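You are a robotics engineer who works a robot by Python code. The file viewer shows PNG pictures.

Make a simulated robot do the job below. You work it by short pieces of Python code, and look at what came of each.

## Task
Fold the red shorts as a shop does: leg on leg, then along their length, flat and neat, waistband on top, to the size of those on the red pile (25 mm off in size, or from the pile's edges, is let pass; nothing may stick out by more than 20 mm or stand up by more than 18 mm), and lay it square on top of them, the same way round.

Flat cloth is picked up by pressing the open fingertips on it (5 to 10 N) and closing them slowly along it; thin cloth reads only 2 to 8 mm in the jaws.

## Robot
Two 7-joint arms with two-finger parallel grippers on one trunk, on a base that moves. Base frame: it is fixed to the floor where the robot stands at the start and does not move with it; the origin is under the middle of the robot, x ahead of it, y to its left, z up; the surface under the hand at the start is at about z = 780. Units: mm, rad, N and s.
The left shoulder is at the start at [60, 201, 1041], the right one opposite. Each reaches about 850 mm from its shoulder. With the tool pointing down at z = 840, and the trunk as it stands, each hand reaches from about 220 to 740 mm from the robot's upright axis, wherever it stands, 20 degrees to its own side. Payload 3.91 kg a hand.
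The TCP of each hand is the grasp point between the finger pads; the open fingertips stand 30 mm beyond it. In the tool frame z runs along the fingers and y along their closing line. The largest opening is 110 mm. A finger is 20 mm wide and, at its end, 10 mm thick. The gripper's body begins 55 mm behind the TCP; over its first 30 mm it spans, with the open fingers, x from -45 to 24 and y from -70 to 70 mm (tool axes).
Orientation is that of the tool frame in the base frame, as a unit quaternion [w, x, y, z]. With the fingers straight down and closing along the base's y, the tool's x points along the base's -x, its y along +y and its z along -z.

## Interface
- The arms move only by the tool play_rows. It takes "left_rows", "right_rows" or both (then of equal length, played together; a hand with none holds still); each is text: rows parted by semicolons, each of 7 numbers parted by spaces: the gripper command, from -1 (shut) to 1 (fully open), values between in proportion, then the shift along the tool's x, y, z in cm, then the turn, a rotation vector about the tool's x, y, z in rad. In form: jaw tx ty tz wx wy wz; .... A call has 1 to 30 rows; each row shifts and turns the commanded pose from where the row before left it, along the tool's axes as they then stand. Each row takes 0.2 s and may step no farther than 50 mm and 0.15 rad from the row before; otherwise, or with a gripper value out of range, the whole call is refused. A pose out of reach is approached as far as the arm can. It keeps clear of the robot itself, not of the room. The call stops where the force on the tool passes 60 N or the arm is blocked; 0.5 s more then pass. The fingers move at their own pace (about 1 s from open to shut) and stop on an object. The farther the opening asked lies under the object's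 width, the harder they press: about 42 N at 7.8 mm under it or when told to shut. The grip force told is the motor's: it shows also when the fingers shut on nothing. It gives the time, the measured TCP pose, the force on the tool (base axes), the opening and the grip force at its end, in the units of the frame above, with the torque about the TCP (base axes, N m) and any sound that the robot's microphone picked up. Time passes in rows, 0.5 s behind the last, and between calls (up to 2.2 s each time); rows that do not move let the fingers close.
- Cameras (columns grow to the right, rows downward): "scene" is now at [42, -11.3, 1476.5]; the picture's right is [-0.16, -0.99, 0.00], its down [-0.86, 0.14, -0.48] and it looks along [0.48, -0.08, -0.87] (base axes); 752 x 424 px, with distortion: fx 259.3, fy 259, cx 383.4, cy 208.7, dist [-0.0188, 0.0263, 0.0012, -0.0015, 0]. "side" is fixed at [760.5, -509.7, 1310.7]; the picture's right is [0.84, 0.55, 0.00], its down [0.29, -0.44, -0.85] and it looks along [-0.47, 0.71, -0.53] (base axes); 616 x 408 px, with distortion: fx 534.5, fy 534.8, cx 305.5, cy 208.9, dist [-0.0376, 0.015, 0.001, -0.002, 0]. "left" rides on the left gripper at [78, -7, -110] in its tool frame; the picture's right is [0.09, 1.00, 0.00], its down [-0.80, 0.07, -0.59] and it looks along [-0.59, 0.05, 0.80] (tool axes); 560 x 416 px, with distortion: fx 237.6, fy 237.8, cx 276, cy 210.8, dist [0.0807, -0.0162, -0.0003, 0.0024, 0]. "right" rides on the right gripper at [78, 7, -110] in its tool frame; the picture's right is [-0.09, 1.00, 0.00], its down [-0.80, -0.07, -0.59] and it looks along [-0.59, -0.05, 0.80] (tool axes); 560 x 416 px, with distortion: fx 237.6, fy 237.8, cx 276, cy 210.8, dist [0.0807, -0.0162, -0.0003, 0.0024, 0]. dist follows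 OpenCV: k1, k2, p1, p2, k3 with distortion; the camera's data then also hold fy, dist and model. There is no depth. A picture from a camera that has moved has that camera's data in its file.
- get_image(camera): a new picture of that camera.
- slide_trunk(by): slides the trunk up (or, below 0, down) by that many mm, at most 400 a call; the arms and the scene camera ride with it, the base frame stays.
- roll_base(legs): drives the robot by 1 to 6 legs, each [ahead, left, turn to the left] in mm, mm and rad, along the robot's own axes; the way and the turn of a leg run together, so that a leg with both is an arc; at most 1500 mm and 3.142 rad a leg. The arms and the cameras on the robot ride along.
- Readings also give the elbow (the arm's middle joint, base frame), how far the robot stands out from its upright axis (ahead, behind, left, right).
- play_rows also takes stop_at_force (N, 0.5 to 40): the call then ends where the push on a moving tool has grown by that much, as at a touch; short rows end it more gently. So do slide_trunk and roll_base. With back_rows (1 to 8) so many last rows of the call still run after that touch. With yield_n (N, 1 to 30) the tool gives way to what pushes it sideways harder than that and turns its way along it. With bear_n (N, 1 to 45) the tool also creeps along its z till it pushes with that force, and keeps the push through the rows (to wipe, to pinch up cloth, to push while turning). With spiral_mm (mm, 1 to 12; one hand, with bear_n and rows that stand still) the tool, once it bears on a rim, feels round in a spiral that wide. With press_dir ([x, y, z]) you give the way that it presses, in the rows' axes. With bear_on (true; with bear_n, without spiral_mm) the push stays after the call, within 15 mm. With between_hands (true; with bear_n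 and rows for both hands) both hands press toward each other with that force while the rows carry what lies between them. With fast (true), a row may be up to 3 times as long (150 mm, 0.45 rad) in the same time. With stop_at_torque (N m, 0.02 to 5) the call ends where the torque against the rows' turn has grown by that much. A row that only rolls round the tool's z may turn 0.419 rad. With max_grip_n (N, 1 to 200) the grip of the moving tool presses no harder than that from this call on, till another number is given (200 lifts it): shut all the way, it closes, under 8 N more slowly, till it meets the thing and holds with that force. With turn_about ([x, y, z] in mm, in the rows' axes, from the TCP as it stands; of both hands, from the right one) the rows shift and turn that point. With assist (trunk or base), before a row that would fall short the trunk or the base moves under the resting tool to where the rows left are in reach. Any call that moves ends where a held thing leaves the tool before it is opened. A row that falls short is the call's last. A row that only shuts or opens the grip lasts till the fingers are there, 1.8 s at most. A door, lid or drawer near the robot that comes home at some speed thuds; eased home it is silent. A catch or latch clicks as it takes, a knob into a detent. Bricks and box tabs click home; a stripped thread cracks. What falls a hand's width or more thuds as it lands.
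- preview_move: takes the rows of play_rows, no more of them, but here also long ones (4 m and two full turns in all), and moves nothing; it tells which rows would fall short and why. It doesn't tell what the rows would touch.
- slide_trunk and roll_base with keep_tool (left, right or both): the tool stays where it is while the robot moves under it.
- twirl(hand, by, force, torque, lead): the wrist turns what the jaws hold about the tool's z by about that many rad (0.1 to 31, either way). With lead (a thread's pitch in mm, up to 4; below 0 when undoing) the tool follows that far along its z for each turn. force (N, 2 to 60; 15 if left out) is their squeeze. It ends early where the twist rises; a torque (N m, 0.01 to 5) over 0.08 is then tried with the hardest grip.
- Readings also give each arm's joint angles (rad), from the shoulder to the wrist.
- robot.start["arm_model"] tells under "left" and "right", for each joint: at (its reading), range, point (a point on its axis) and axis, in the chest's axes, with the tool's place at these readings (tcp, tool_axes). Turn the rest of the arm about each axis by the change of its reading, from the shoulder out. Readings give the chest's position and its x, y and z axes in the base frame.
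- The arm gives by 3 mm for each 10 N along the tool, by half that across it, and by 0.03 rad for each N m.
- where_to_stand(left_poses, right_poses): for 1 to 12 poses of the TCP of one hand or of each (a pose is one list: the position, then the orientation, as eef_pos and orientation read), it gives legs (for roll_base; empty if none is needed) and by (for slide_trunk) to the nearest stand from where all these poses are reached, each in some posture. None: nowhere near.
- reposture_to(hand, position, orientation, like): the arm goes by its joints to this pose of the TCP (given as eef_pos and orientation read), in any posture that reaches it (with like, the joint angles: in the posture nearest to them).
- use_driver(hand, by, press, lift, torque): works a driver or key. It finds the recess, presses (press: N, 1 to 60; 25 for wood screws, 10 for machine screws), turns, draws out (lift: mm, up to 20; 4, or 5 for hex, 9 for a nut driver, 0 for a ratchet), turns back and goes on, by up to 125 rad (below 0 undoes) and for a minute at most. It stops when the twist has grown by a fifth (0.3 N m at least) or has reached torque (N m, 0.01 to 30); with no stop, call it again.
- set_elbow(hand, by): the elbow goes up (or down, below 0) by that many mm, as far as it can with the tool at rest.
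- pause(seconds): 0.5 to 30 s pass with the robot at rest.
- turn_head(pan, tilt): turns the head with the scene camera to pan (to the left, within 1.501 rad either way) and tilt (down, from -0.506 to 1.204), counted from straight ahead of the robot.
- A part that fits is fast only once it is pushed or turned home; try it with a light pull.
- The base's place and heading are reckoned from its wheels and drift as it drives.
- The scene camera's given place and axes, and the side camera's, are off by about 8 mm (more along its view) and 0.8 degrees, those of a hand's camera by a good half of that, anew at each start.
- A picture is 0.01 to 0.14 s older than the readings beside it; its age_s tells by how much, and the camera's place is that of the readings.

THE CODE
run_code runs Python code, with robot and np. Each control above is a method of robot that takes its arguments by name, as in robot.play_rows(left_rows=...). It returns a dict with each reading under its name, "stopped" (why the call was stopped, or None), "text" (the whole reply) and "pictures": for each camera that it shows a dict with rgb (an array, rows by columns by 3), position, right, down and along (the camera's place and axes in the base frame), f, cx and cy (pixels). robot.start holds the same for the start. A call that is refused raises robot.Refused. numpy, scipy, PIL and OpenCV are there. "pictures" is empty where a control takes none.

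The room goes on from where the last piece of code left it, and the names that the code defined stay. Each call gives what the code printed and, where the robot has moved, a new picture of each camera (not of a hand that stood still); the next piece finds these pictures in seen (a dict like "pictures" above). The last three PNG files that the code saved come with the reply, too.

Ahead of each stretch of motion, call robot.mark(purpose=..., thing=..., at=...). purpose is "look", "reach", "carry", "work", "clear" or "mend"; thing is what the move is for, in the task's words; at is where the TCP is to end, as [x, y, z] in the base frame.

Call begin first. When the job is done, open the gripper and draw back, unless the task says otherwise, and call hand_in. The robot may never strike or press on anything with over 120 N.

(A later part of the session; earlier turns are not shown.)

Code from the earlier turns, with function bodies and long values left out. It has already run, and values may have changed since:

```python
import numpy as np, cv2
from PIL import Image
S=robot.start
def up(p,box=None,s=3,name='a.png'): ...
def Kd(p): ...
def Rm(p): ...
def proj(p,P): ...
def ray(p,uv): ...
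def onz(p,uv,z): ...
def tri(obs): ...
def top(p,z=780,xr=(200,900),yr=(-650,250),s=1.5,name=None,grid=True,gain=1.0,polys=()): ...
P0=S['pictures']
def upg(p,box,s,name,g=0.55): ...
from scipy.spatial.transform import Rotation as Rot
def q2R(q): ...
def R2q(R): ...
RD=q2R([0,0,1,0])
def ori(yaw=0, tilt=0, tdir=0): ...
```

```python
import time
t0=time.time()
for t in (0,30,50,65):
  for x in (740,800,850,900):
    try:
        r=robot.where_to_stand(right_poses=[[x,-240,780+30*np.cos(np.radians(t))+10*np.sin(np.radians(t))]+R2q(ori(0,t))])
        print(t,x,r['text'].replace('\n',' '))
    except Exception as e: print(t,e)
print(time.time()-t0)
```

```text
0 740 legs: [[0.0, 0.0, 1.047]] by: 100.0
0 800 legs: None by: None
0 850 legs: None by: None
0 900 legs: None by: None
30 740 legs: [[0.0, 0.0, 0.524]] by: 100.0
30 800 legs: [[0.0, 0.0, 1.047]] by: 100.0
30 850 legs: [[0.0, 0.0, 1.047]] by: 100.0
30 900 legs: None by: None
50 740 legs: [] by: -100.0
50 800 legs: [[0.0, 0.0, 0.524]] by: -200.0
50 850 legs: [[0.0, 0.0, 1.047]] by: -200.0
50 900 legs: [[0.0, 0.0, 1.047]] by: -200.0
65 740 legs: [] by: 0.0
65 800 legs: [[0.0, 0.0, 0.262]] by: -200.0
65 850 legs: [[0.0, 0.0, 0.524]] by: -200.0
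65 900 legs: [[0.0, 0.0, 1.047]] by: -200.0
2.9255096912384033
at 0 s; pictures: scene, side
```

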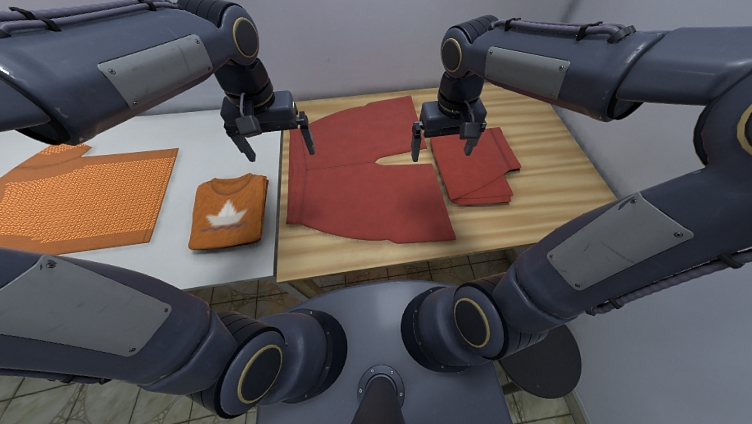

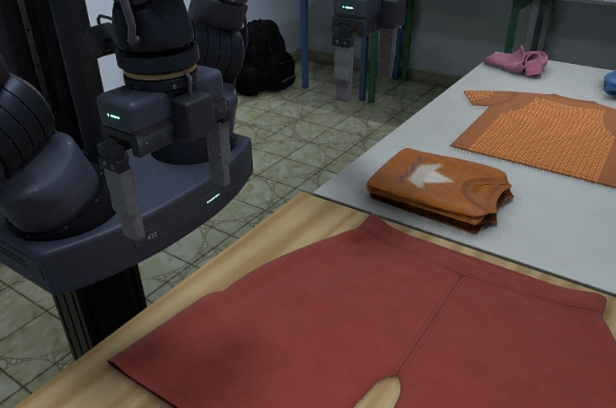

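```python
from scipy.optimize import least_squares
sd=P0['side'];sc=P0['scene']
def sym(uvR,uvL):
    f=lambda v: np.r_[proj(sd,[v[0],-v[1],v[2]])[0]-uvR, proj(sd,[v[0],v[1],v[2]])[0]-uvL]
    r=least_squares(f,[150,200,850]);return r.x.round(),r.fun.round(1)
print('top',sym([130/3,755/3],[752/3,415/3]))
print('bot',sym([170/3,885/3],[758/3,520/3]))
def ony(p,uv,y):
    v=ray(p,uv)[0];o=np.array(p['position']);return (o+v*(y-o[1])/v[1]).round()
def onx(p,uv,x):
    v=ray(p,uv)[0];o=np.array(p['position']);return (o+v*(x-o[0])/v[0]).round()
for y in (40,60,80):
    print(y,'col right edge',ony(sd,[438/3,915/3],y),'col mid',ony(sd,[280/3,1040/3],-y),'col left',ony(sd,[225/3,1075/3],-y))
print('plat front',onz(sc,[150+760/3,220+180/3],850).round())
# table legs
for uv in ([150+415/3,220+187/3],[150+485/3,220+180/3],[150+530/3,220+215/3]):
    print('leg',onx(sc,uv,280),onx(sc,uv,300))
print('stool',onz(sc,[[150+1180/3,220+420/3],[150+1050/3,220+420/3],[150+1240/3,220+320/3]],450).round())
# pile
rc=P0['right'];lc=P0['left']
def A(u,v): return [260+u/4-0.375,70+v/4-0.375]
def B(u,v): return [u/2.5-0.3,v/2.5-0.3]
for n,a,b in [('crotch',A(461,371),B(876,503)),('near inner hem',A(689,376),B(628,486)),('far inner hem',A(667,314),B(644,554)),('waist T',A(190,402),B(1210,479)),
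  ('pile waist near',A(1045,388),B(184,438)),('pile leg top',A(1013,500),B(196,270)),('pile leg low',A(1003,524),B(203,229)),('pile foldnear',A(770,520),B(553,263))]:
    X,e=tri([(sc,a),(rc,b)]);print(n,X.round(),e)
```

```text
top (array([152., 222., 883.]), array([ 0.5,  1. , -0.8, -1.4]))
bot (array([151., 223., 807.]), array([ 0.6,  1. , -0.9, -1.4]))
40 col right edge [-23.  40. 504.] col mid [-144.  -40.  374.] col left [-250.  -40.  270.]
60 col right edge [-51.  60. 475.] col mid [-105.  -60.  414.] col left [-207.  -60.  315.]
80 col right edge [-80.  80. 446.] col mid [-67. -80. 454.] col left [-164.  -80.  359.]
plat front [[184. -82. 850.]]
leg [280. 256. 646.] [300. 278. 576.]
leg [280. 186. 631.] [300. 203. 560.]
leg [280. 175. 437.] [300. 190. 350.]
stool [[ -66. -549.  450.]
 [ -44. -403.  450.]
 [  21. -668.  450.]]
crotch [601. -72. 778.] [array([0.5, 1.6]), array([0.8, 2.8])]
near inner hem [ 557. -260.  792.] [array([1. , 1.1]), array([1.7, 2. ])]
far inner hem [ 634. -260.  780.] [array([0.6, 1.6]), array([1. , 2.6])]
waist T [594. 154. 789.] [array([0.6, 1.8]), array([0.9, 3.4])]
pile waist near [ 465. -503.  848.] [array([-0.3,  0.4]), array([-0.8,  0.8])]
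pile leg top [ 379. -447.  840.] [array([ 0.3, -0.2]), array([ 0.8, -0.4])]
pile leg low [ 362. -433.  838.] [array([ 0.5, -0.3]), array([ 1.4, -0.4])]
pile foldnear [ 389. -269.  839.] [array([1. , 0.2]), array([2.2, 0.8])]
at 0 s; pictures: none, as the robot has not moved
```

```python
for y in (-700,-550,-400,-100,100,400,700):
  for x in (720,760,820):
    try:
        r=robot.where_to_stand(left_poses=[[x,y+200,810]+R2q(ori(0,0))],right_poses=[[x,y-200,810]+R2q(ori(0,0))])
        print(x,y,r['text'].replace('\n',' '))
    except Exception as e: print(t,e)
for p in ([300,-300],[250,-100],[200,0]):
    r=robot.where_to_stand(right_poses=[p+[810]+R2q(ori(0,0))]);print(p,r['text'].replace('\n',' '))
for uv in ([147,305],[200,268],[260,228],[60,372],[5,405]):
    print(uv,[onz(sd,uv,z)[0].round() for z in (300,200,100,0)])
```

```text
720 -700 legs: None by: None
760 -700 legs: None by: None
820 -700 legs: None by: None
720 -550 legs: None by: None
760 -550 legs: None by: None
820 -550 legs: None by: None
720 -400 legs: None by: None
760 -400 legs: None by: None
820 -400 legs: None by: None
720 -100 legs: None by: None
760 -100 legs: None by: None
820 -100 legs: None by: None
720 100 legs: None by: None
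760 100 legs: None by: None
820 100 legs: None by: None
720 400 legs: [[225.0, 600.0, 0.0]] by: 100.0
760 400 legs: [[300.0, 675.0, 0.0]] by: 100.0
820 400 legs: [[300.0, 675.0, 0.0]] by: 100.0
720 700 legs: [[225.0, 600.0, 0.0]] by: 100.0
760 700 legs: [[225.0, 600.0, 0.0]] by: 100.0
820 700 legs: [[300.0, 675.0, 0.0]] by: 100.0
[300, -300] legs: [] by: 0.0
[250, -100] legs: [] by: 0.0
[200, 0] legs: [] by: -100.0
[147, 305] [array([-219.,  181.,  300.]), array([-316.,  249.,  200.]), array([-413.,  318.,  100.]), array([-509.,  386.,    0.])]
[200, 268] [array([-209.,  385.,  300.]), array([-305.,  473.,  200.]), array([-401.,  562.,  100.]), array([-497.,  650.,    0.])]
[260, 228] [array([-189.,  657.,  300.]), array([-283.,  773.,  200.]), array([-376.,  888.,  100.]), array([-470., 1003.,    0.])]
[60, 372] [array([-215., -101.,  300.]), array([-311.,  -61.,  200.]), array([-408.,  -20.,  100.]), array([-504.,   20.,    0.])]
[5, 405] [array([-236., -230.,  300.]), array([-335., -202.,  200.]), array([-433., -174.,  100.]), array([-532., -147.,    0.])]
at 0 s; pictures: scene, side
```

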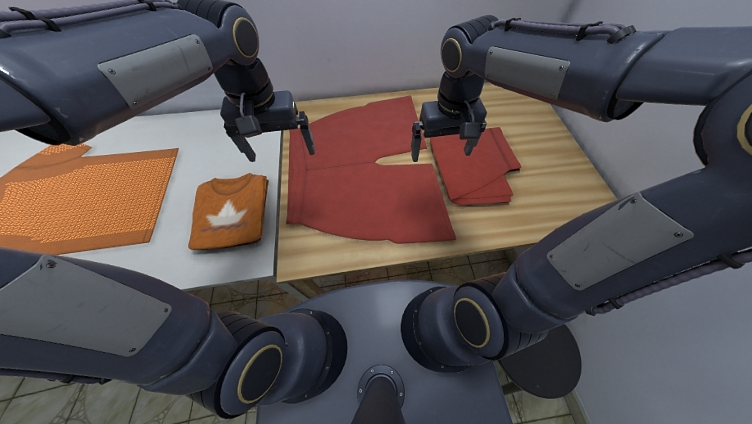

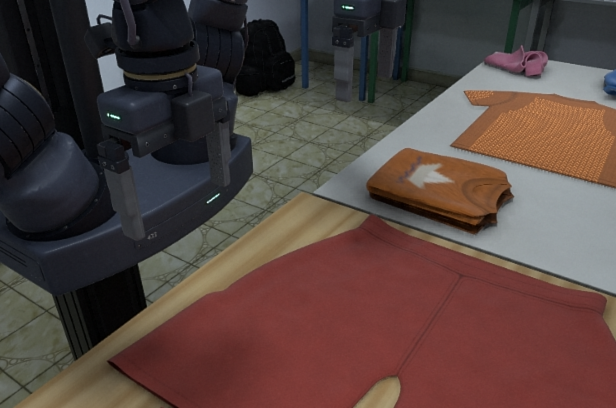

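```python
res=[]
t0=time.time()
for x in (640,690,740,790,840,890,940):
  for y in (-700,-550,-400,-250,-100,50,200,350):
    for tl in (30,):
        r=robot.where_to_stand(left_poses=[[x,y+200,900]+R2q(ori(0,tl))],right_poses=[[x,y-200,900]+R2q(ori(0,tl))])
        res.append((x,y,r.get('legs'),r.get('by')))
for a in res: print(a)
print(time.time()-t0)
upg(P0['scene'],(470,290,640,424),7,'a.png',0.5)
upg(P0['scene'],(220,240,380,330),8,'b.png',0.5)
```

```text
(640, -700, None, None)
(640, -550, None, None)
(640, -400, None, None)
(640, -250, [], 0.0)
(640, -100, [], 0.0)
(640, 50, [], 0.0)
(640, 200, [], 0.0)
(640, 350, [[0.0, 450.0, 0.0]], 0.0)
(690, -700, None, None)
(690, -550, None, None)
(690, -400, None, None)
(690, -250, [], 0.0)
(690, -100, [], 0.0)
(690, 50, [], 0.0)
(690, 200, [[225.0, 600.0, 0.0]], 100.0)
(690, 350, [[150.0, 600.0, 0.0]], 100.0)
(740, -700, None, None)
(740, -550, None, None)
(740, -400, None, None)
(740, -250, None, None)
(740, -100, [], 0.0)
(740, 50, [], 0.0)
(740, 200, [[225.0, 600.0, 0.0], [0.0, 0.0, -0.262]], 100.0)
(740, 350, [[150.0, 600.0, 0.0]], 100.0)
(790, -700, None, None)
(790, -550, None, None)
(790, -400, None, None)
(790, -250, None, None)
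(790, -100, None, None)
(790, 50, None, None)
(790, 200, [[225.0, 600.0, 0.0], [0.0, 0.0, -0.262]], 100.0)
(790, 350, [[225.0, 600.0, 0.0]], 100.0)
(840, -700, None, None)
(840, -550, None, None)
(840, -400, None, None)
(840, -250, None, None)
(840, -100, None, None)
(840, 50, None, None)
(840, 200, [[225.0, 600.0, 0.0]], 100.0)
(840, 350, [[225.0, 600.0, 0.0]], 100.0)
(890, -700, None, None)
(890, -550, None, None)
(890, -400, None, None)
(890, -250, None, None)
(890, -100, None, None)
(890, 50, None, None)
(890, 200, None, None)
(890, 350, [[300.0, 675.0, 0.0]], 100.0)
(940, -700, None, None)
(940, -550, None, None)
(940, -400, None, None)
(940, -250, None, None)
(940, -100, None, None)
(940, 50, None, None)
(940, 200, None, None)
(940, 350, [[300.0, 675.0, 0.0]], 100.0)
9.572532415390015
at 0 s; pictures: scene, side, a.png, b.png
```

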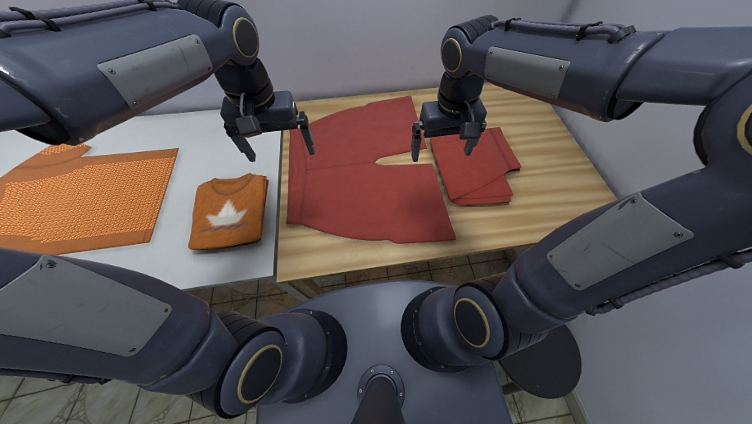

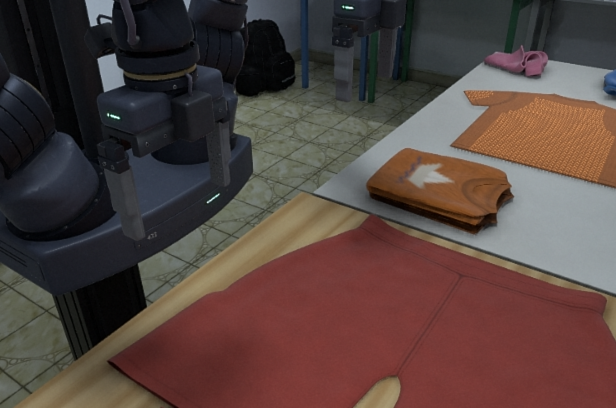

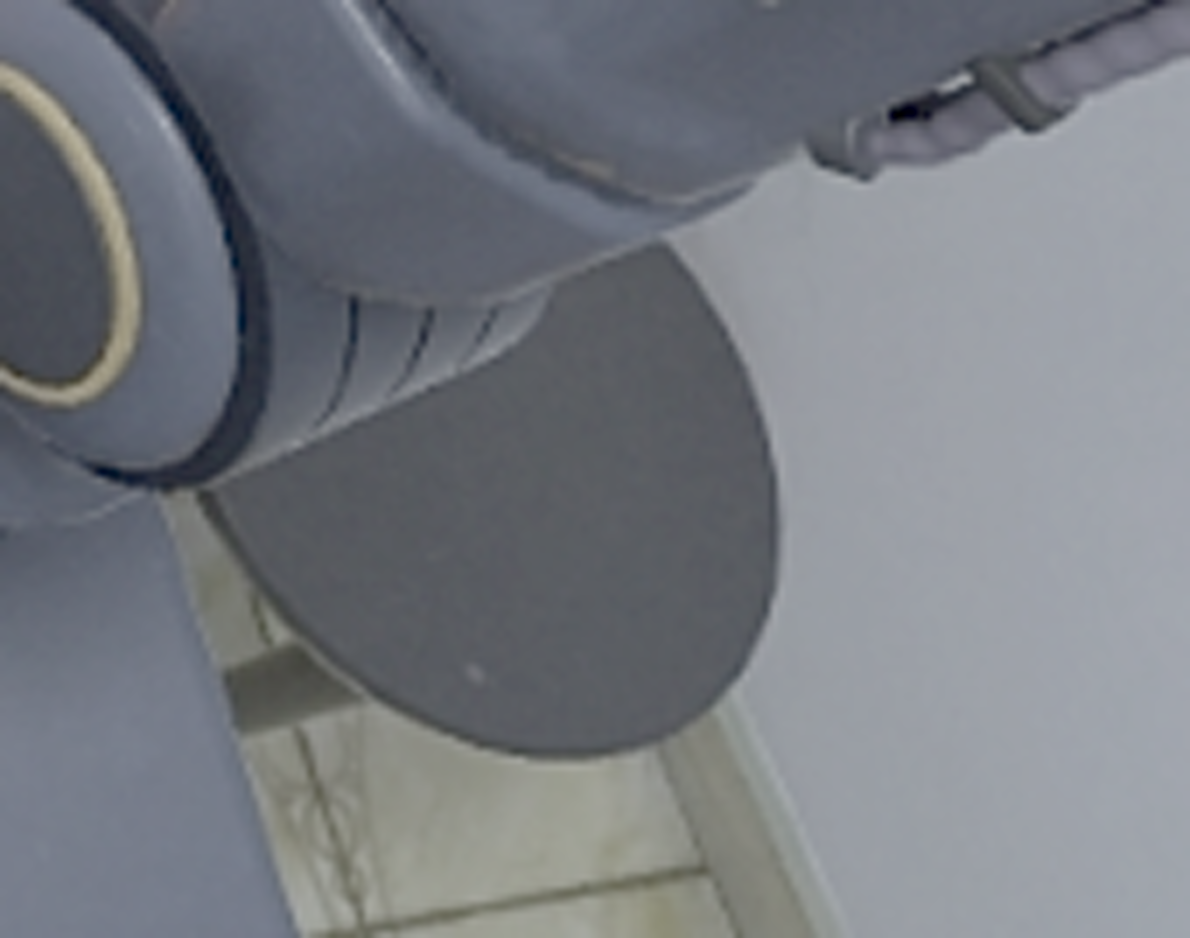

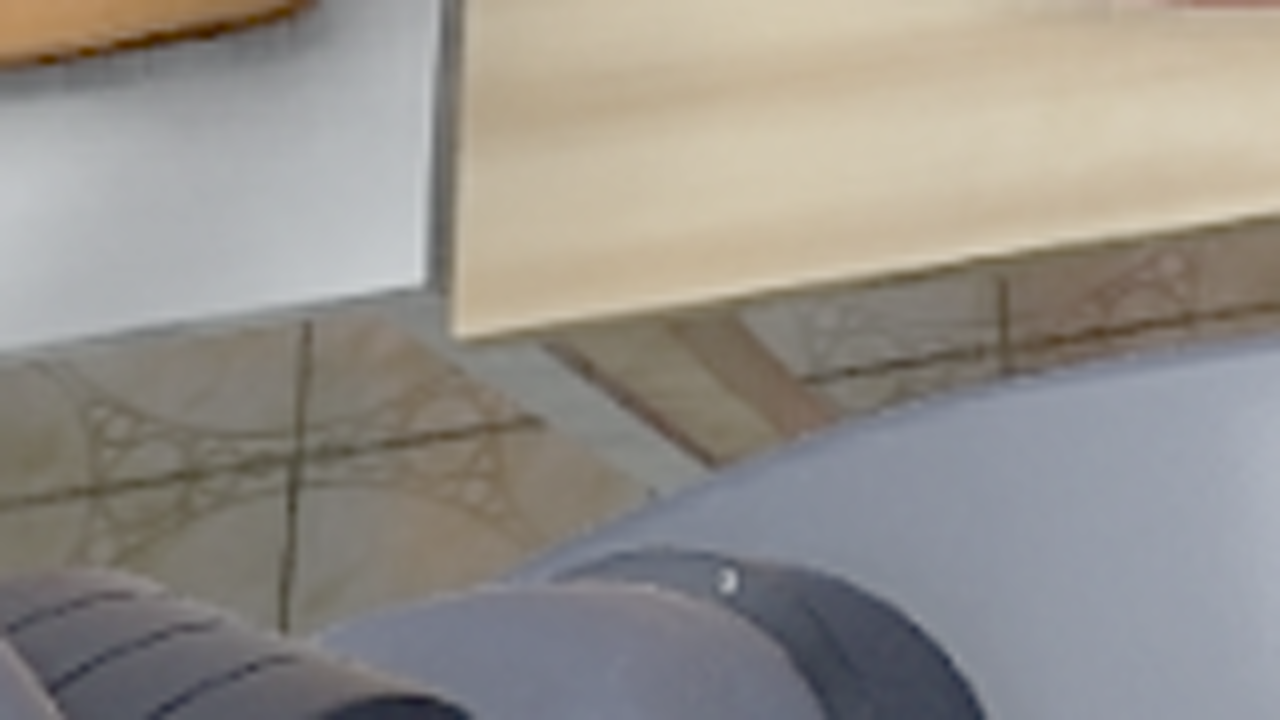

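```python
def avgimg(cam,n=6):
    ims=[];p=None
    for i in range(n):
        r=robot.get_image(camera=cam);p=r['pictures'][cam];ims.append(p['rgb'].astype(float))
    p=dict(p);p['rgb']=np.mean(ims,0).round().astype(np.uint8);return p
Q0={c:avgimg(c) for c in ('scene','side','left','right')}
def crops(items,name,r=14,s=10,cols=5,g=0.7):
    tiles=[]
    for lab,p,uv in items:
        u0,v0=int(round(uv[0])),int(round(uv[1]))
        im=cv2.copyMakeBorder(p['rgb'],40,40,40,40,cv2.BORDER_CONSTANT)[v0+40-r:v0+40+r+1,u0+40-r:u0+40+r+1]
        im=(255*(im/255.)**g).astype(np.uint8)
        im=cv2.resize(im,None,fx=s,fy=s,interpolation=cv2.INTER_CUBIC)
        c=(int((uv[0]-u0+r+0.5)*s),int((uv[1]-v0+r+0.5)*s))
        cv2.drawMarker(im,c,(0,255,0),cv2.MARKER_CROSS,9,1)
        cv2.putText(im,lab,(2,12),0,0.45,(0,255,255),1);tiles.append(im)
    while len(tiles)%cols: tiles.append(np.zeros_like(tiles[0]))
    Image.fromarray(np.vstack([np.hstack(tiles[i:i+cols]) for i in range(0,len(tiles),cols)])).save(name)
def C(u,v): return [300+u/4.5-0.39,170+v/4.5-0.39]
obs={
'crotch':{'scene':A(461,371),'right':B(876,503),'side':C(440,926)},
'nih':{'scene':A(689,376),'right':B(628,486),'left':B(115,393)},
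'fih':{'scene':A(667,314),'right':B(644,554),'left':B(163,478)},
'wT':{'scene':A(190,402),'right':B(1210,479),'left':B(695,477),'side':C(725,478)},
'wn':{'scene':A(105,612),'left':B(819,216),'side':C(318,200)},
'wn2':{'scene':A(165,614),'left':B(756,206),'side':C(268,258)},
'noh':{'scene':A(784,678),'side':[108,361]},
'notch':{'scene':A(510,678),'side':[222,291]},
'tc':{'scene':A(68,848),'side':[302,192]},
'pw':{'scene':A(1045,388),'right':B(184,438)},
'pl1':{'scene':A(1013,500),'right':B(196,270)},
'pl2':{'scene':A(1003,524),'right':B(203,229)},
'pfl':{'scene':A(682,272),'right':B(624,606),'left':B(136,526)},
}
it=[(k+' '+c,Q0[c],uv) for k,d in obs.items() for c,uv in d.items()]
crops(it[:20],'a.png');crops(it[20:],'b.png')
```

```text
at 0 s; pictures: a.png, b.png
```

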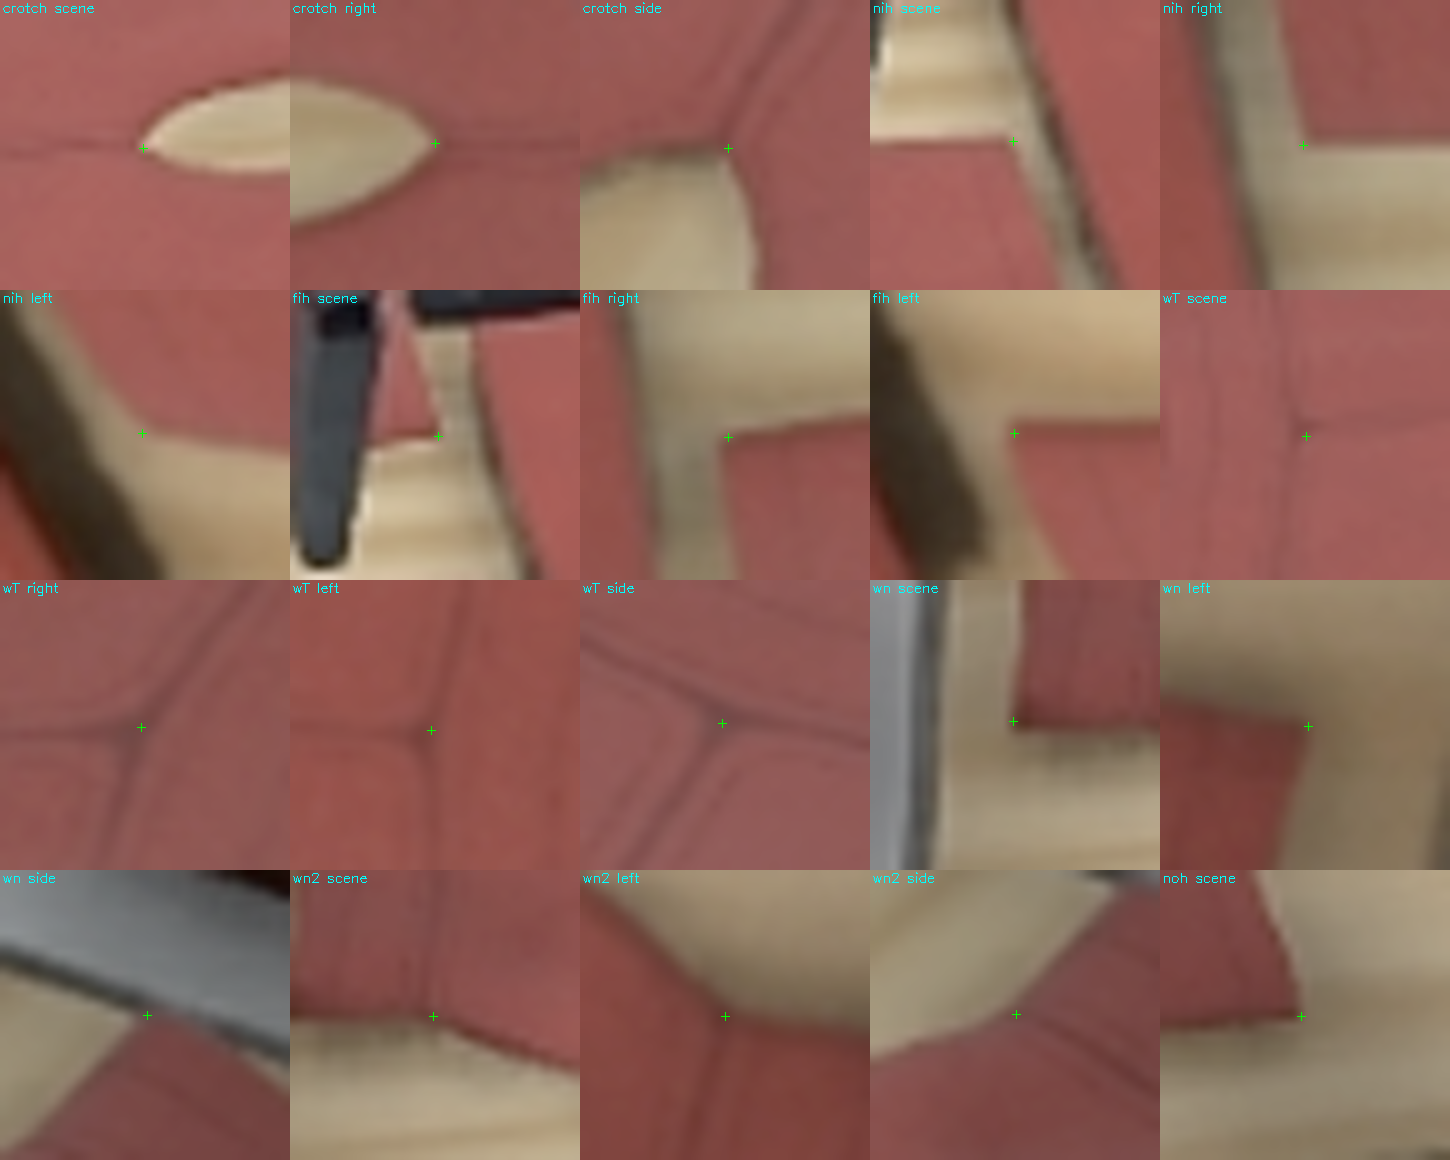

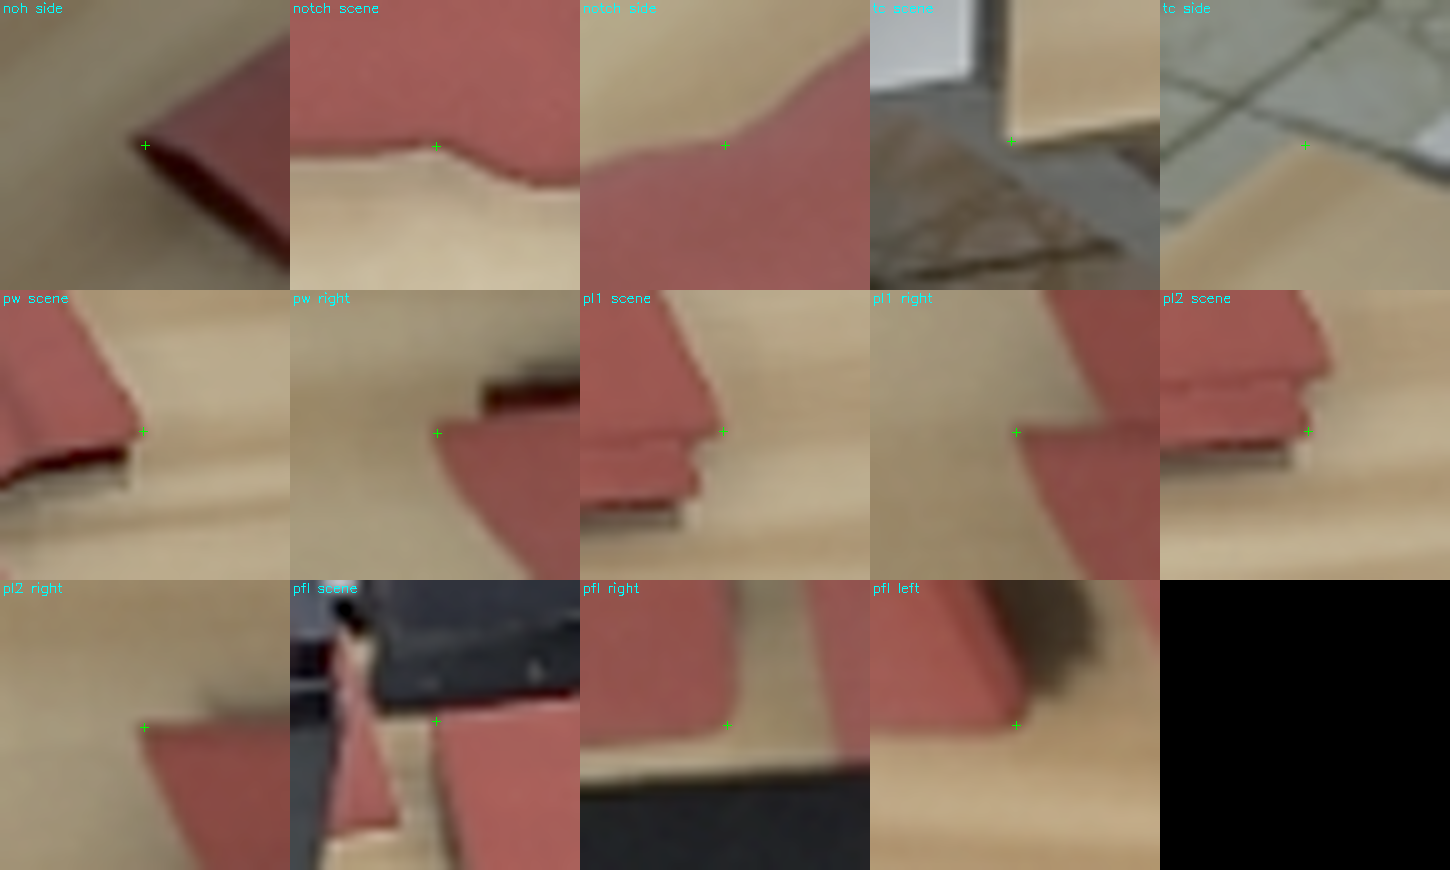

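```python
def adj(k,c,du,dv): obs[k][c]=[obs[k][c][0]+du,obs[k][c][1]+dv]
adj('crotch','scene',0,-0.2);adj('crotch','right',0,0.3);adj('crotch','side',-0.3,0.6);adj('nih','scene',0,-0.6);adj('nih','left',0,0.2)
adj('fih','scene',0.5,0);adj('fih','right',-0.6,0);adj('fih','left',-0.8,-0.9);adj('wT','scene',-0.2,-0.8);adj('wT','right',-0.8,0.8);adj('wT','left',-0.4,0.2);adj('wT','side',0,0.5)
adj('wn','scene',0.1,0.5);adj('wn','left',0.3,-0.3);adj('wn','side',0.2,-0.3);adj('wn2','scene',-0.3,0.3);adj('noh','side',-1.3,-0.6);adj('notch','side',0.5,-0.5);adj('tc','scene',-0.6,0.2);adj('tc','side',0,-0.5)
adj('pw','right',-0.4,-0.6);adj('pl1','right',-0.2,-0.4);adj('pl2','right',-0.4,0);adj('pl2','scene',0,0.4)
cams=['scene','side','left','right']
sig={'scene':(6,0.6),'side':(6,0.6),'left':(3,0.35),'right':(3,0.35)}
def corr(p,d):
    q=dict(p);R=Rm(p)
    q['position']=np.array(p['position'])+d[:3]@R
    R2=Rot.from_rotvec(d[3:6]).as_matrix().T@R
    q['right'],q['down'],q['along']=R2;return q
keys=[k for k in obs]
X0=np.array([tri([(Q0[c],uv) for c,uv in obs[k].items()])[0] for k in keys])
zp={'tc':(780,1),'crotch':(784,3),'nih':(784,4),'fih':(784,4),'wT':(785,3)}
def f(v):
    r=[];cc={}
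    for i,c in enumerate(cams):
        d=v[6*i:6*i+6];cc[c]=corr(Q0[c],d);r+=list(d[:3]/sig[c][0])+list(np.degrees(d[3:])/sig[c][1])
    X=v[24:].reshape(-1,3)
    for j,k in enumerate(keys):
        for c,uv in obs[k].items(): r+=list((proj(cc[c],X[j])[0]-uv)/(0.5 if k!='pfl' else 1.2))
        if k in zp: r.append((X[j,2]-zp[k][0])/zp[k][1])
    return np.array(r)
sol=least_squares(f,np.r_[np.zeros(24),X0.ravel()],x_scale='jac')
print(sol.cost)
DC={c:sol.x[6*i:6*i+6] for i,c in enumerate(cams)}
for c in cams: print(c,DC[c][:3].round(1),np.degrees(DC[c][3:]).round(2))
cov=np.linalg.inv(sol.jac.T@sol.jac);sdv=np.sqrt(np.diag(cov))[24:].reshape(-1,3)
for k,X,s_ in zip(keys,sol.x[24:].reshape(-1,3),sdv): print(k,X.round(),s_.round(1))
def cp(c,p=None): return corr(p if p is not None else seen[c],DC[c])
top(corr(Q0['scene'],DC['scene']),z=784,xr=(230,980),yr=(-600,280),s=1.6,name='a.png')
```

```text
21.208514984224376
scene [ 7.  -0.7 -2. ] [-0.45 -0.02 -0.3 ]
side [-3.1 -1.1  3.5] [-0.19 -0.91 -0.27]
left [ 1.1 -0.2 -1.1] [ 0.17 -0.26  0.43]
right [0.6 1.8 1.5] [-0.3  -0.09 -0.  ]
crotch [596. -75. 783.] [2.9 2.7 1.8]
nih [ 563. -265.  783.] [3.4 2.9 2.6]
fih [ 630. -263.  784.] [3.8 3.  2.6]
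wT [594. 151. 787.] [2.9 2.9 1.7]
wn [402. 211. 799.] [2.7 2.9 1.8]
wn2 [401. 173. 792.] [2.7 2.8 1.7]
noh [ 283. -264.  790.] [3.1 2.8 3. ]
notch [311. -75. 785.] [2.8 2.7 2.3]
tc [239. 237. 780.] [3.  3.3 1. ]
pw [ 482. -533.  817.] [ 5.8  9.2 10.2]
pl1 [ 387. -469.  814.] [3.5 6.2 8.1]
pl2 [ 369. -457.  810.] [3.2 5.7 7.7]
pfl [ 665. -282.  804.] [5.3 4.2 4.6]
at 0 s; pictures: a.png
```

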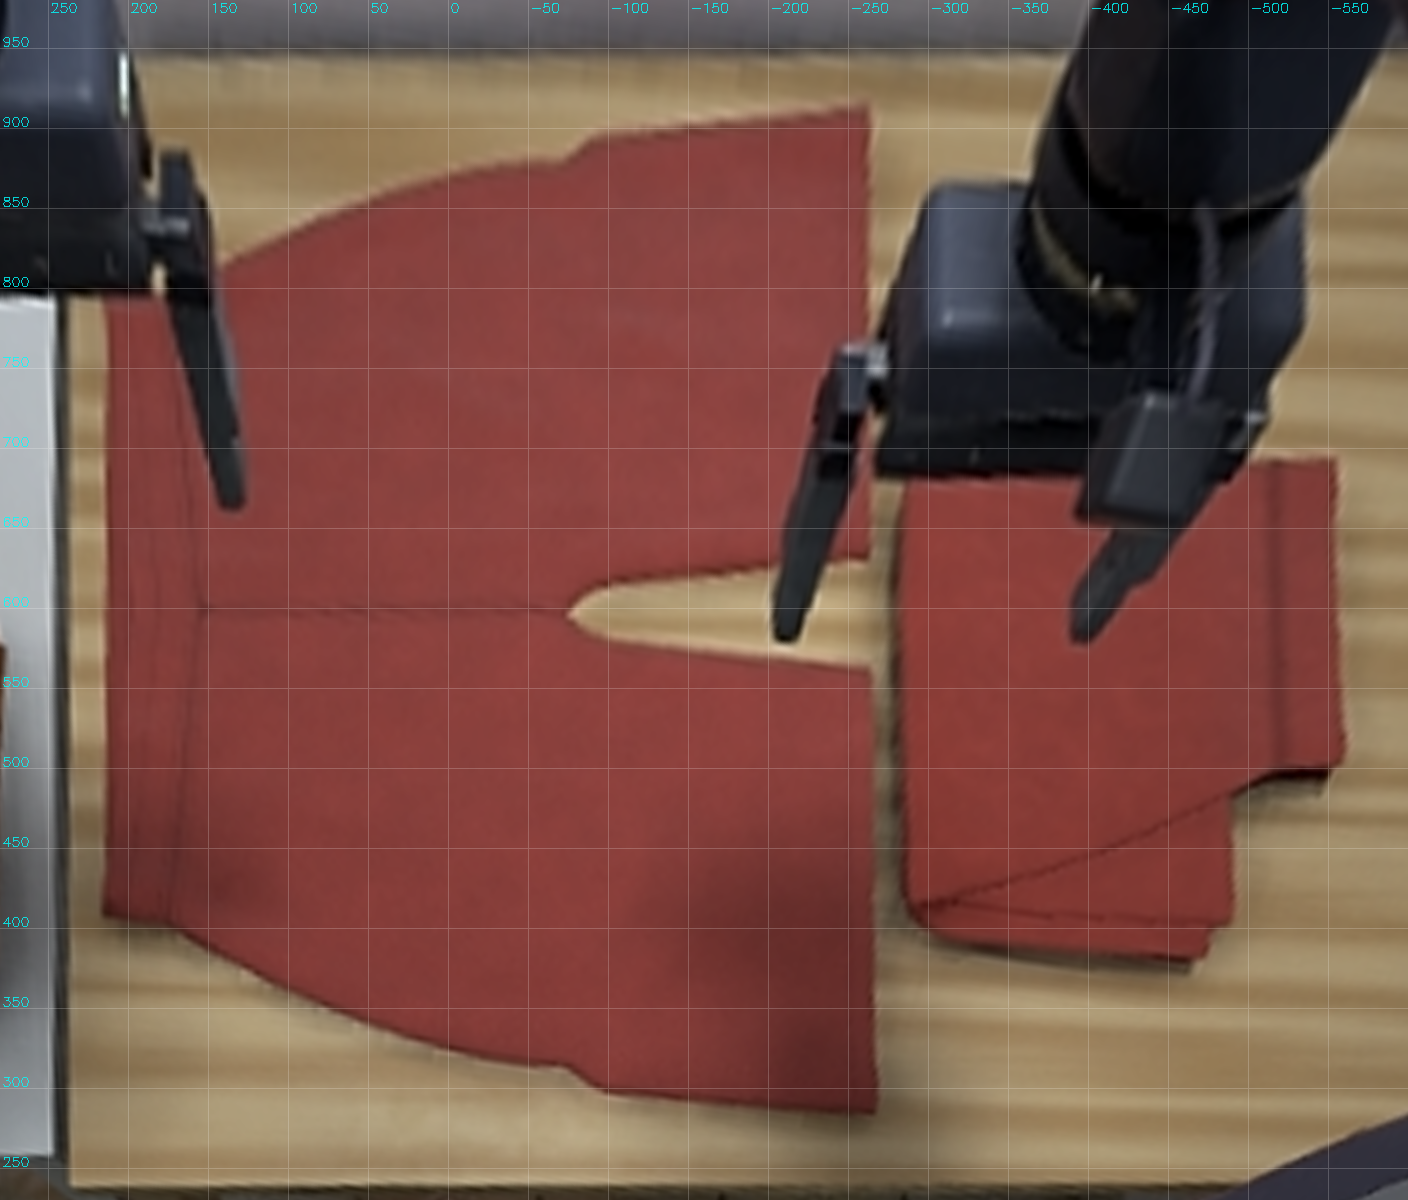

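```python
sc=corr(Q0['scene'],DC['scene']);sd=corr(Q0['side'],DC['side']);lc=corr(Q0['left'],DC['left']);rc=corr(Q0['right'],DC['right'])
upg(sc,(380,0,752,260),4,'a.png',0.8)
im=np.hstack([rc['rgb'][200:,:140],rc['rgb'][200:,420:],lc['rgb'][200:,:140],lc['rgb'][200:,420:]])
Image.fromarray(cv2.resize((255*(im/255.)**0.6).astype(np.uint8),None,fx=2.6,fy=2.6,interpolation=cv2.INTER_CUBIC)).save('b.png')
print('skirting',onz(sc,[[470+705/7,290+870/7],[470+660/7,290+745/7],[260+1075/4,70+715/4]],0).round())
print('table right',onz(sc,[[260+1430/4,70+515/4],[260+1170/4,70+145/4]],780).round())
for z in (450,550,650):
    pts=onz(sc,[[470+u/7,290+v/7] for u,v in [(200,495),(260,595),(400,712),(570,757),(720,700),(778,530),(750,380),(665,245)]],z)
    r=least_squares(lambda c:np.hypot(pts[:,0]-c[0],pts[:,1]-c[1])-c[2],[0,-500,150]);print(z,r.x.round(),r.fun.round())
for uv in ([220+660/8,240+325/8],[220+795/8,240+435/8],[220+735/8,240+310/8],[220+840/8,240+415/8],[220+545/8,240+345/8]):
    print([onx(sc,uv,x) for x in (245,265,290,310)])
```

```text
skirting [[-333. -820.    0.]
 [-271. -825.    0.]
 [ 433. -968.    0.]]
table right [[ 342. -811.  780.]
 [ 772. -807.  780.]]
450 [ -32. -552.  146.] [ 1.  1. -1. -2.  1.  1.  1. -2.]
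550 [ -25. -500.  132.] [ 1.  1. -1. -1.  1.  1.  1. -2.]
650 [ -18. -448.  117.] [ 1.  1. -1. -1.  1.  0.  1. -1.]
[array([245., 181., 734.]), array([265., 201., 661.]), array([290., 225., 570.]), array([310., 245., 497.])]
[array([245., 179., 522.]), array([265., 198., 429.]), array([290., 222., 312.]), array([310., 241., 218.])]
[array([245., 154., 739.]), array([265., 170., 666.]), array([290., 192., 576.]), array([310., 208., 503.])]
[array([245., 154., 548.]), array([265., 171., 457.]), array([290., 192., 343.]), array([310., 208., 252.])]
[array([245., 223., 730.]), array([265., 246., 657.]), array([290., 276., 565.]), array([310., 299., 492.])]
at 0 s; pictures: a.png, b.png
```

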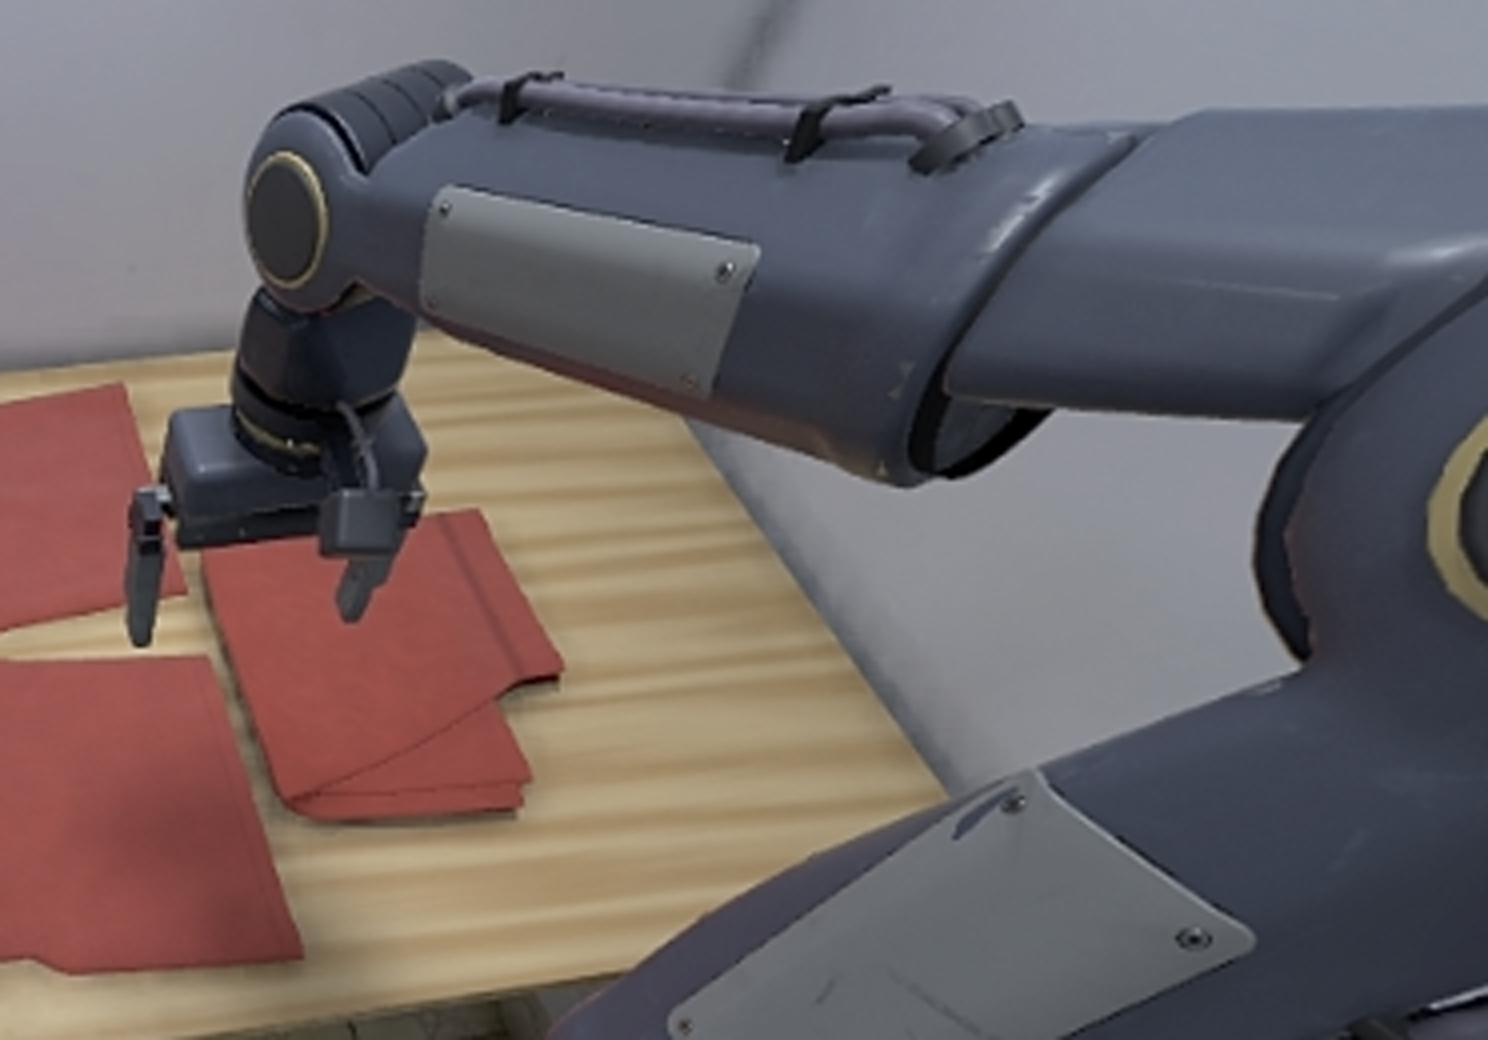

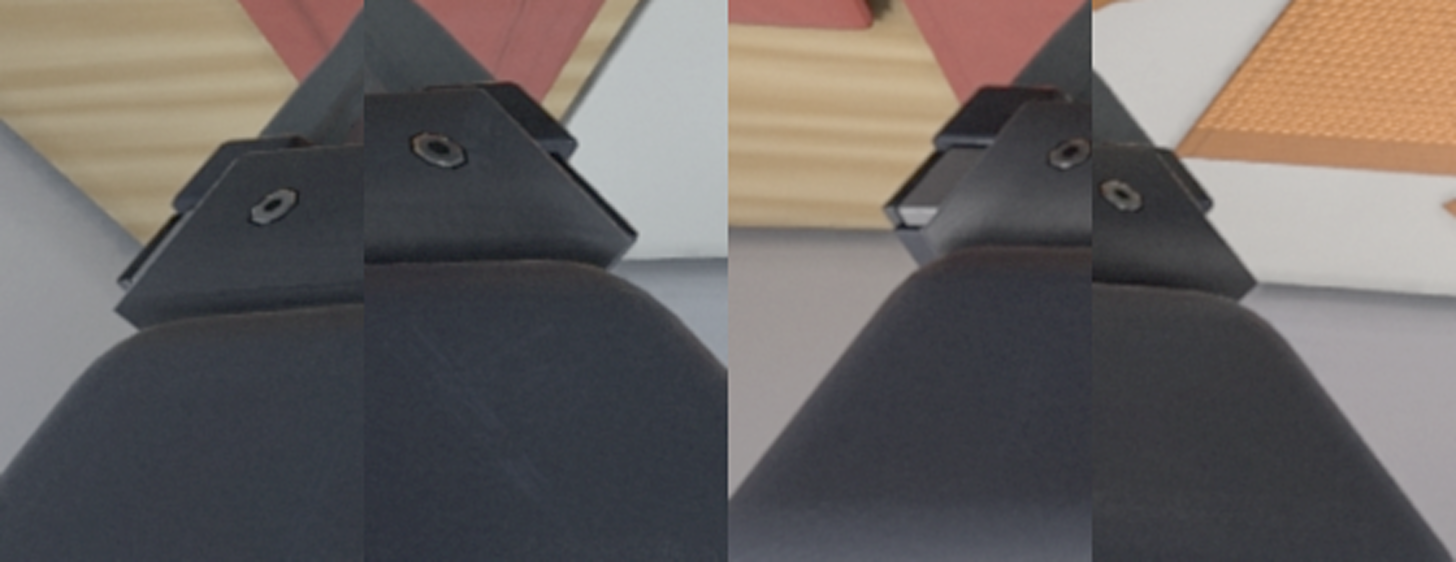

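```python
for uv in ([380+742/4,70/4],[380+778/4,5/4]):
    print([ony(sc,uv,y) for y in (-825,-835,-845)])
# gripper body from the right camera, tool frame
Rt=q2R(S['right_orientation']);pt=np.array(S['right_eef_pos'])
o=Rt.inv().apply(np.array(rc['position'])-pt);print(o)
for n,uv,xx in [('rail lo L',[87,257],24),('rail up L',[45,319],24),('rail lo R',[466,233],24),('rail up R',[524,290],24),('hous L',[30,340],30),('hous R',[535,310],30),('tipL in',[186.5,169.5],10),('tipR in',[367.5,153.5],10),('tipL out',[175,171],10),('tipR out',[380,152.5],10)]:
    v=Rt.inv().apply(ray(rc,uv)[0]);print(n,(o+v*(xx-o[0])/v[0]).round(1))
# outline of right gripper in side camera
im=cv2.resize((255*(sd['rgb'][0:260,60:300]/255.)**0.55).astype(np.uint8),None,fx=5,fy=5,interpolation=cv2.INTER_CUBIC)
def box(x0,x1,y0,y1,z0,z1,col):
    c=np.array([[x,y,z] for x in (x0,x1) for y in (y0,y1) for z in (z0,z1)],float)
    uv=(proj(sd,pt+Rt.apply(c))-[60,0]+0.5)*5
    for i in range(8):
        for j in (1,2,4):
            if i&j==0: cv2.line(im,tuple(uv[i].astype(int)),tuple(uv[i|j].astype(int)),col,1)
box(-10,10,-65,-55,-55,30,(0,255,0));box(-10,10,55,65,-55,30,(0,255,0));box(-24,24,-60,60,-78,-55,(255,255,0));box(-45,32,-58,58,-125,-78,(255,0,0));box(66,100,-14,28,-145,-100,(0,255,255))
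Image.fromarray(im).save('a.png')
```

```text
[array([ 981., -825.,  988.]), array([ 992., -835.,  982.]), array([1004., -845.,  975.])]
[array([ 982., -825., 1034.]), array([ 994., -835., 1028.]), array([1005., -845., 1023.])]
[  75.74396994    7.40742944 -110.15441289]
rail lo L [ 24.  -56.1 -57.8]
rail up L [ 24.  -53.  -77.5]
rail lo R [ 24.   56.5 -57.6]
rail up R [ 24.   56.9 -76. ]
hous L [ 30.  -45.5 -85.5]
hous R [ 30.   49.8 -84. ]
tipL in [ 10.  -56.5  28.8]
tipR in [10.  57.6 30.1]
tipL out [ 10.  -63.6  27.8]
tipR out [10.  64.8 29.9]
at 0 s; pictures: a.png
```

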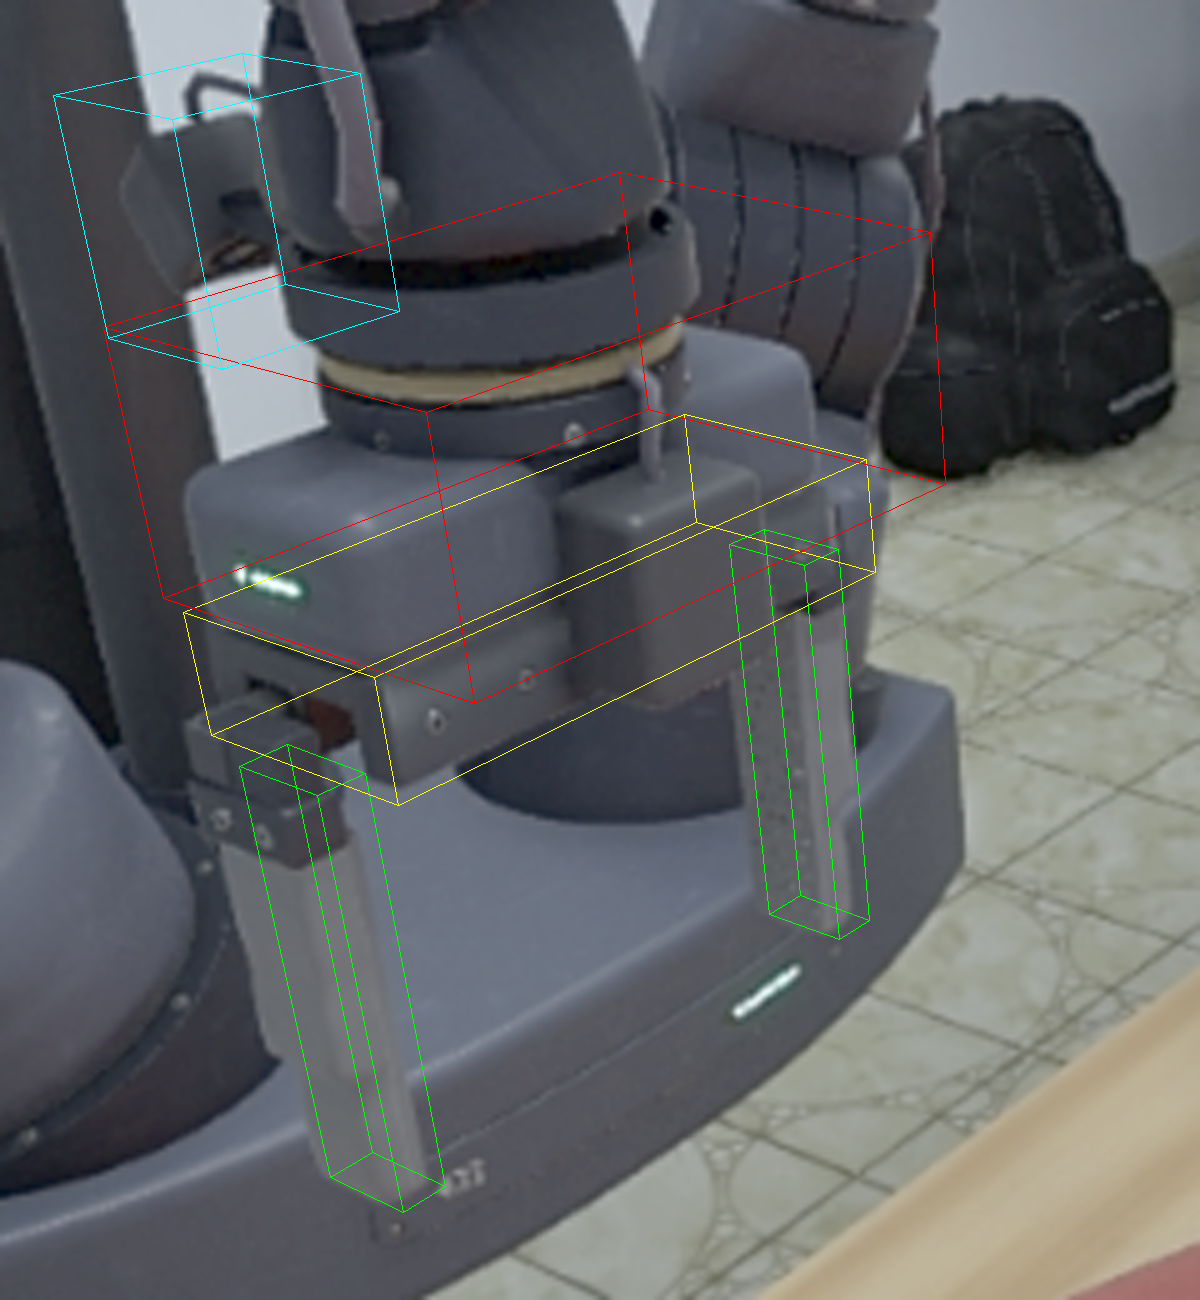

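```python
a=[470+330/7-.43,290+675/7-.43];b=[470+232/7-.43,290+700/7-.43]
for z in (0,50,100,150,200,250,300,350,400):
    pa,pb=onz(sc,[a,b],z)
    f_=lambda p:(np.hypot(p[0]+32,p[1]+552).round(),np.degrees(np.arctan2(p[1]+552,p[0]+32)).round())
    print(z,pa.round(),f_(pa),pb.round(),f_(pb))
top(sc,z=0,xr=(-600,700),yr=(-1100,-200),s=0.9,name='a.png',gain=1.5)
upg(sc,(440,330,600,424),9,'b.png',0.5)
```

```text
0 [-204. -624.    0.] (np.float64(187.0), np.float64(-157.0)) [-208. -553.    0.] (np.float64(176.0), np.float64(-180.0))
50 [-196. -604.   50.] (np.float64(172.0), np.float64(-163.0)) [-200. -535.   50.] (np.float64(168.0), np.float64(174.0))
100 [-188. -583.  100.] (np.float64(159.0), np.float64(-169.0)) [-191. -517.  100.] (np.float64(163.0), np.float64(168.0))
150 [-179. -563.  150.] (np.float64(148.0), np.float64(-176.0)) [-183. -499.  150.] (np.float64(160.0), np.float64(161.0))
200 [-171. -542.  200.] (np.float64(139.0), np.float64(176.0)) [-174. -481.  200.] (np.float64(159.0), np.float64(154.0))
250 [-163. -522.  250.] (np.float64(134.0), np.float64(167.0)) [-166. -463.  250.] (np.float64(161.0), np.float64(146.0))
300 [-155. -501.  300.] (np.float64(133.0), np.float64(157.0)) [-158. -445.  300.] (np.float64(165.0), np.float64(140.0))
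350 [-146. -481.  350.] (np.float64(135.0), np.float64(148.0)) [-149. -427.  350.] (np.float64(171.0), np.float64(133.0))
400 [-138. -460.  400.] (np.float64(140.0), np.float64(139.0)) [-141. -409.  400.] (np.float64(180.0), np.float64(127.0))
at 0 s; pictures: a.png, b.png
```

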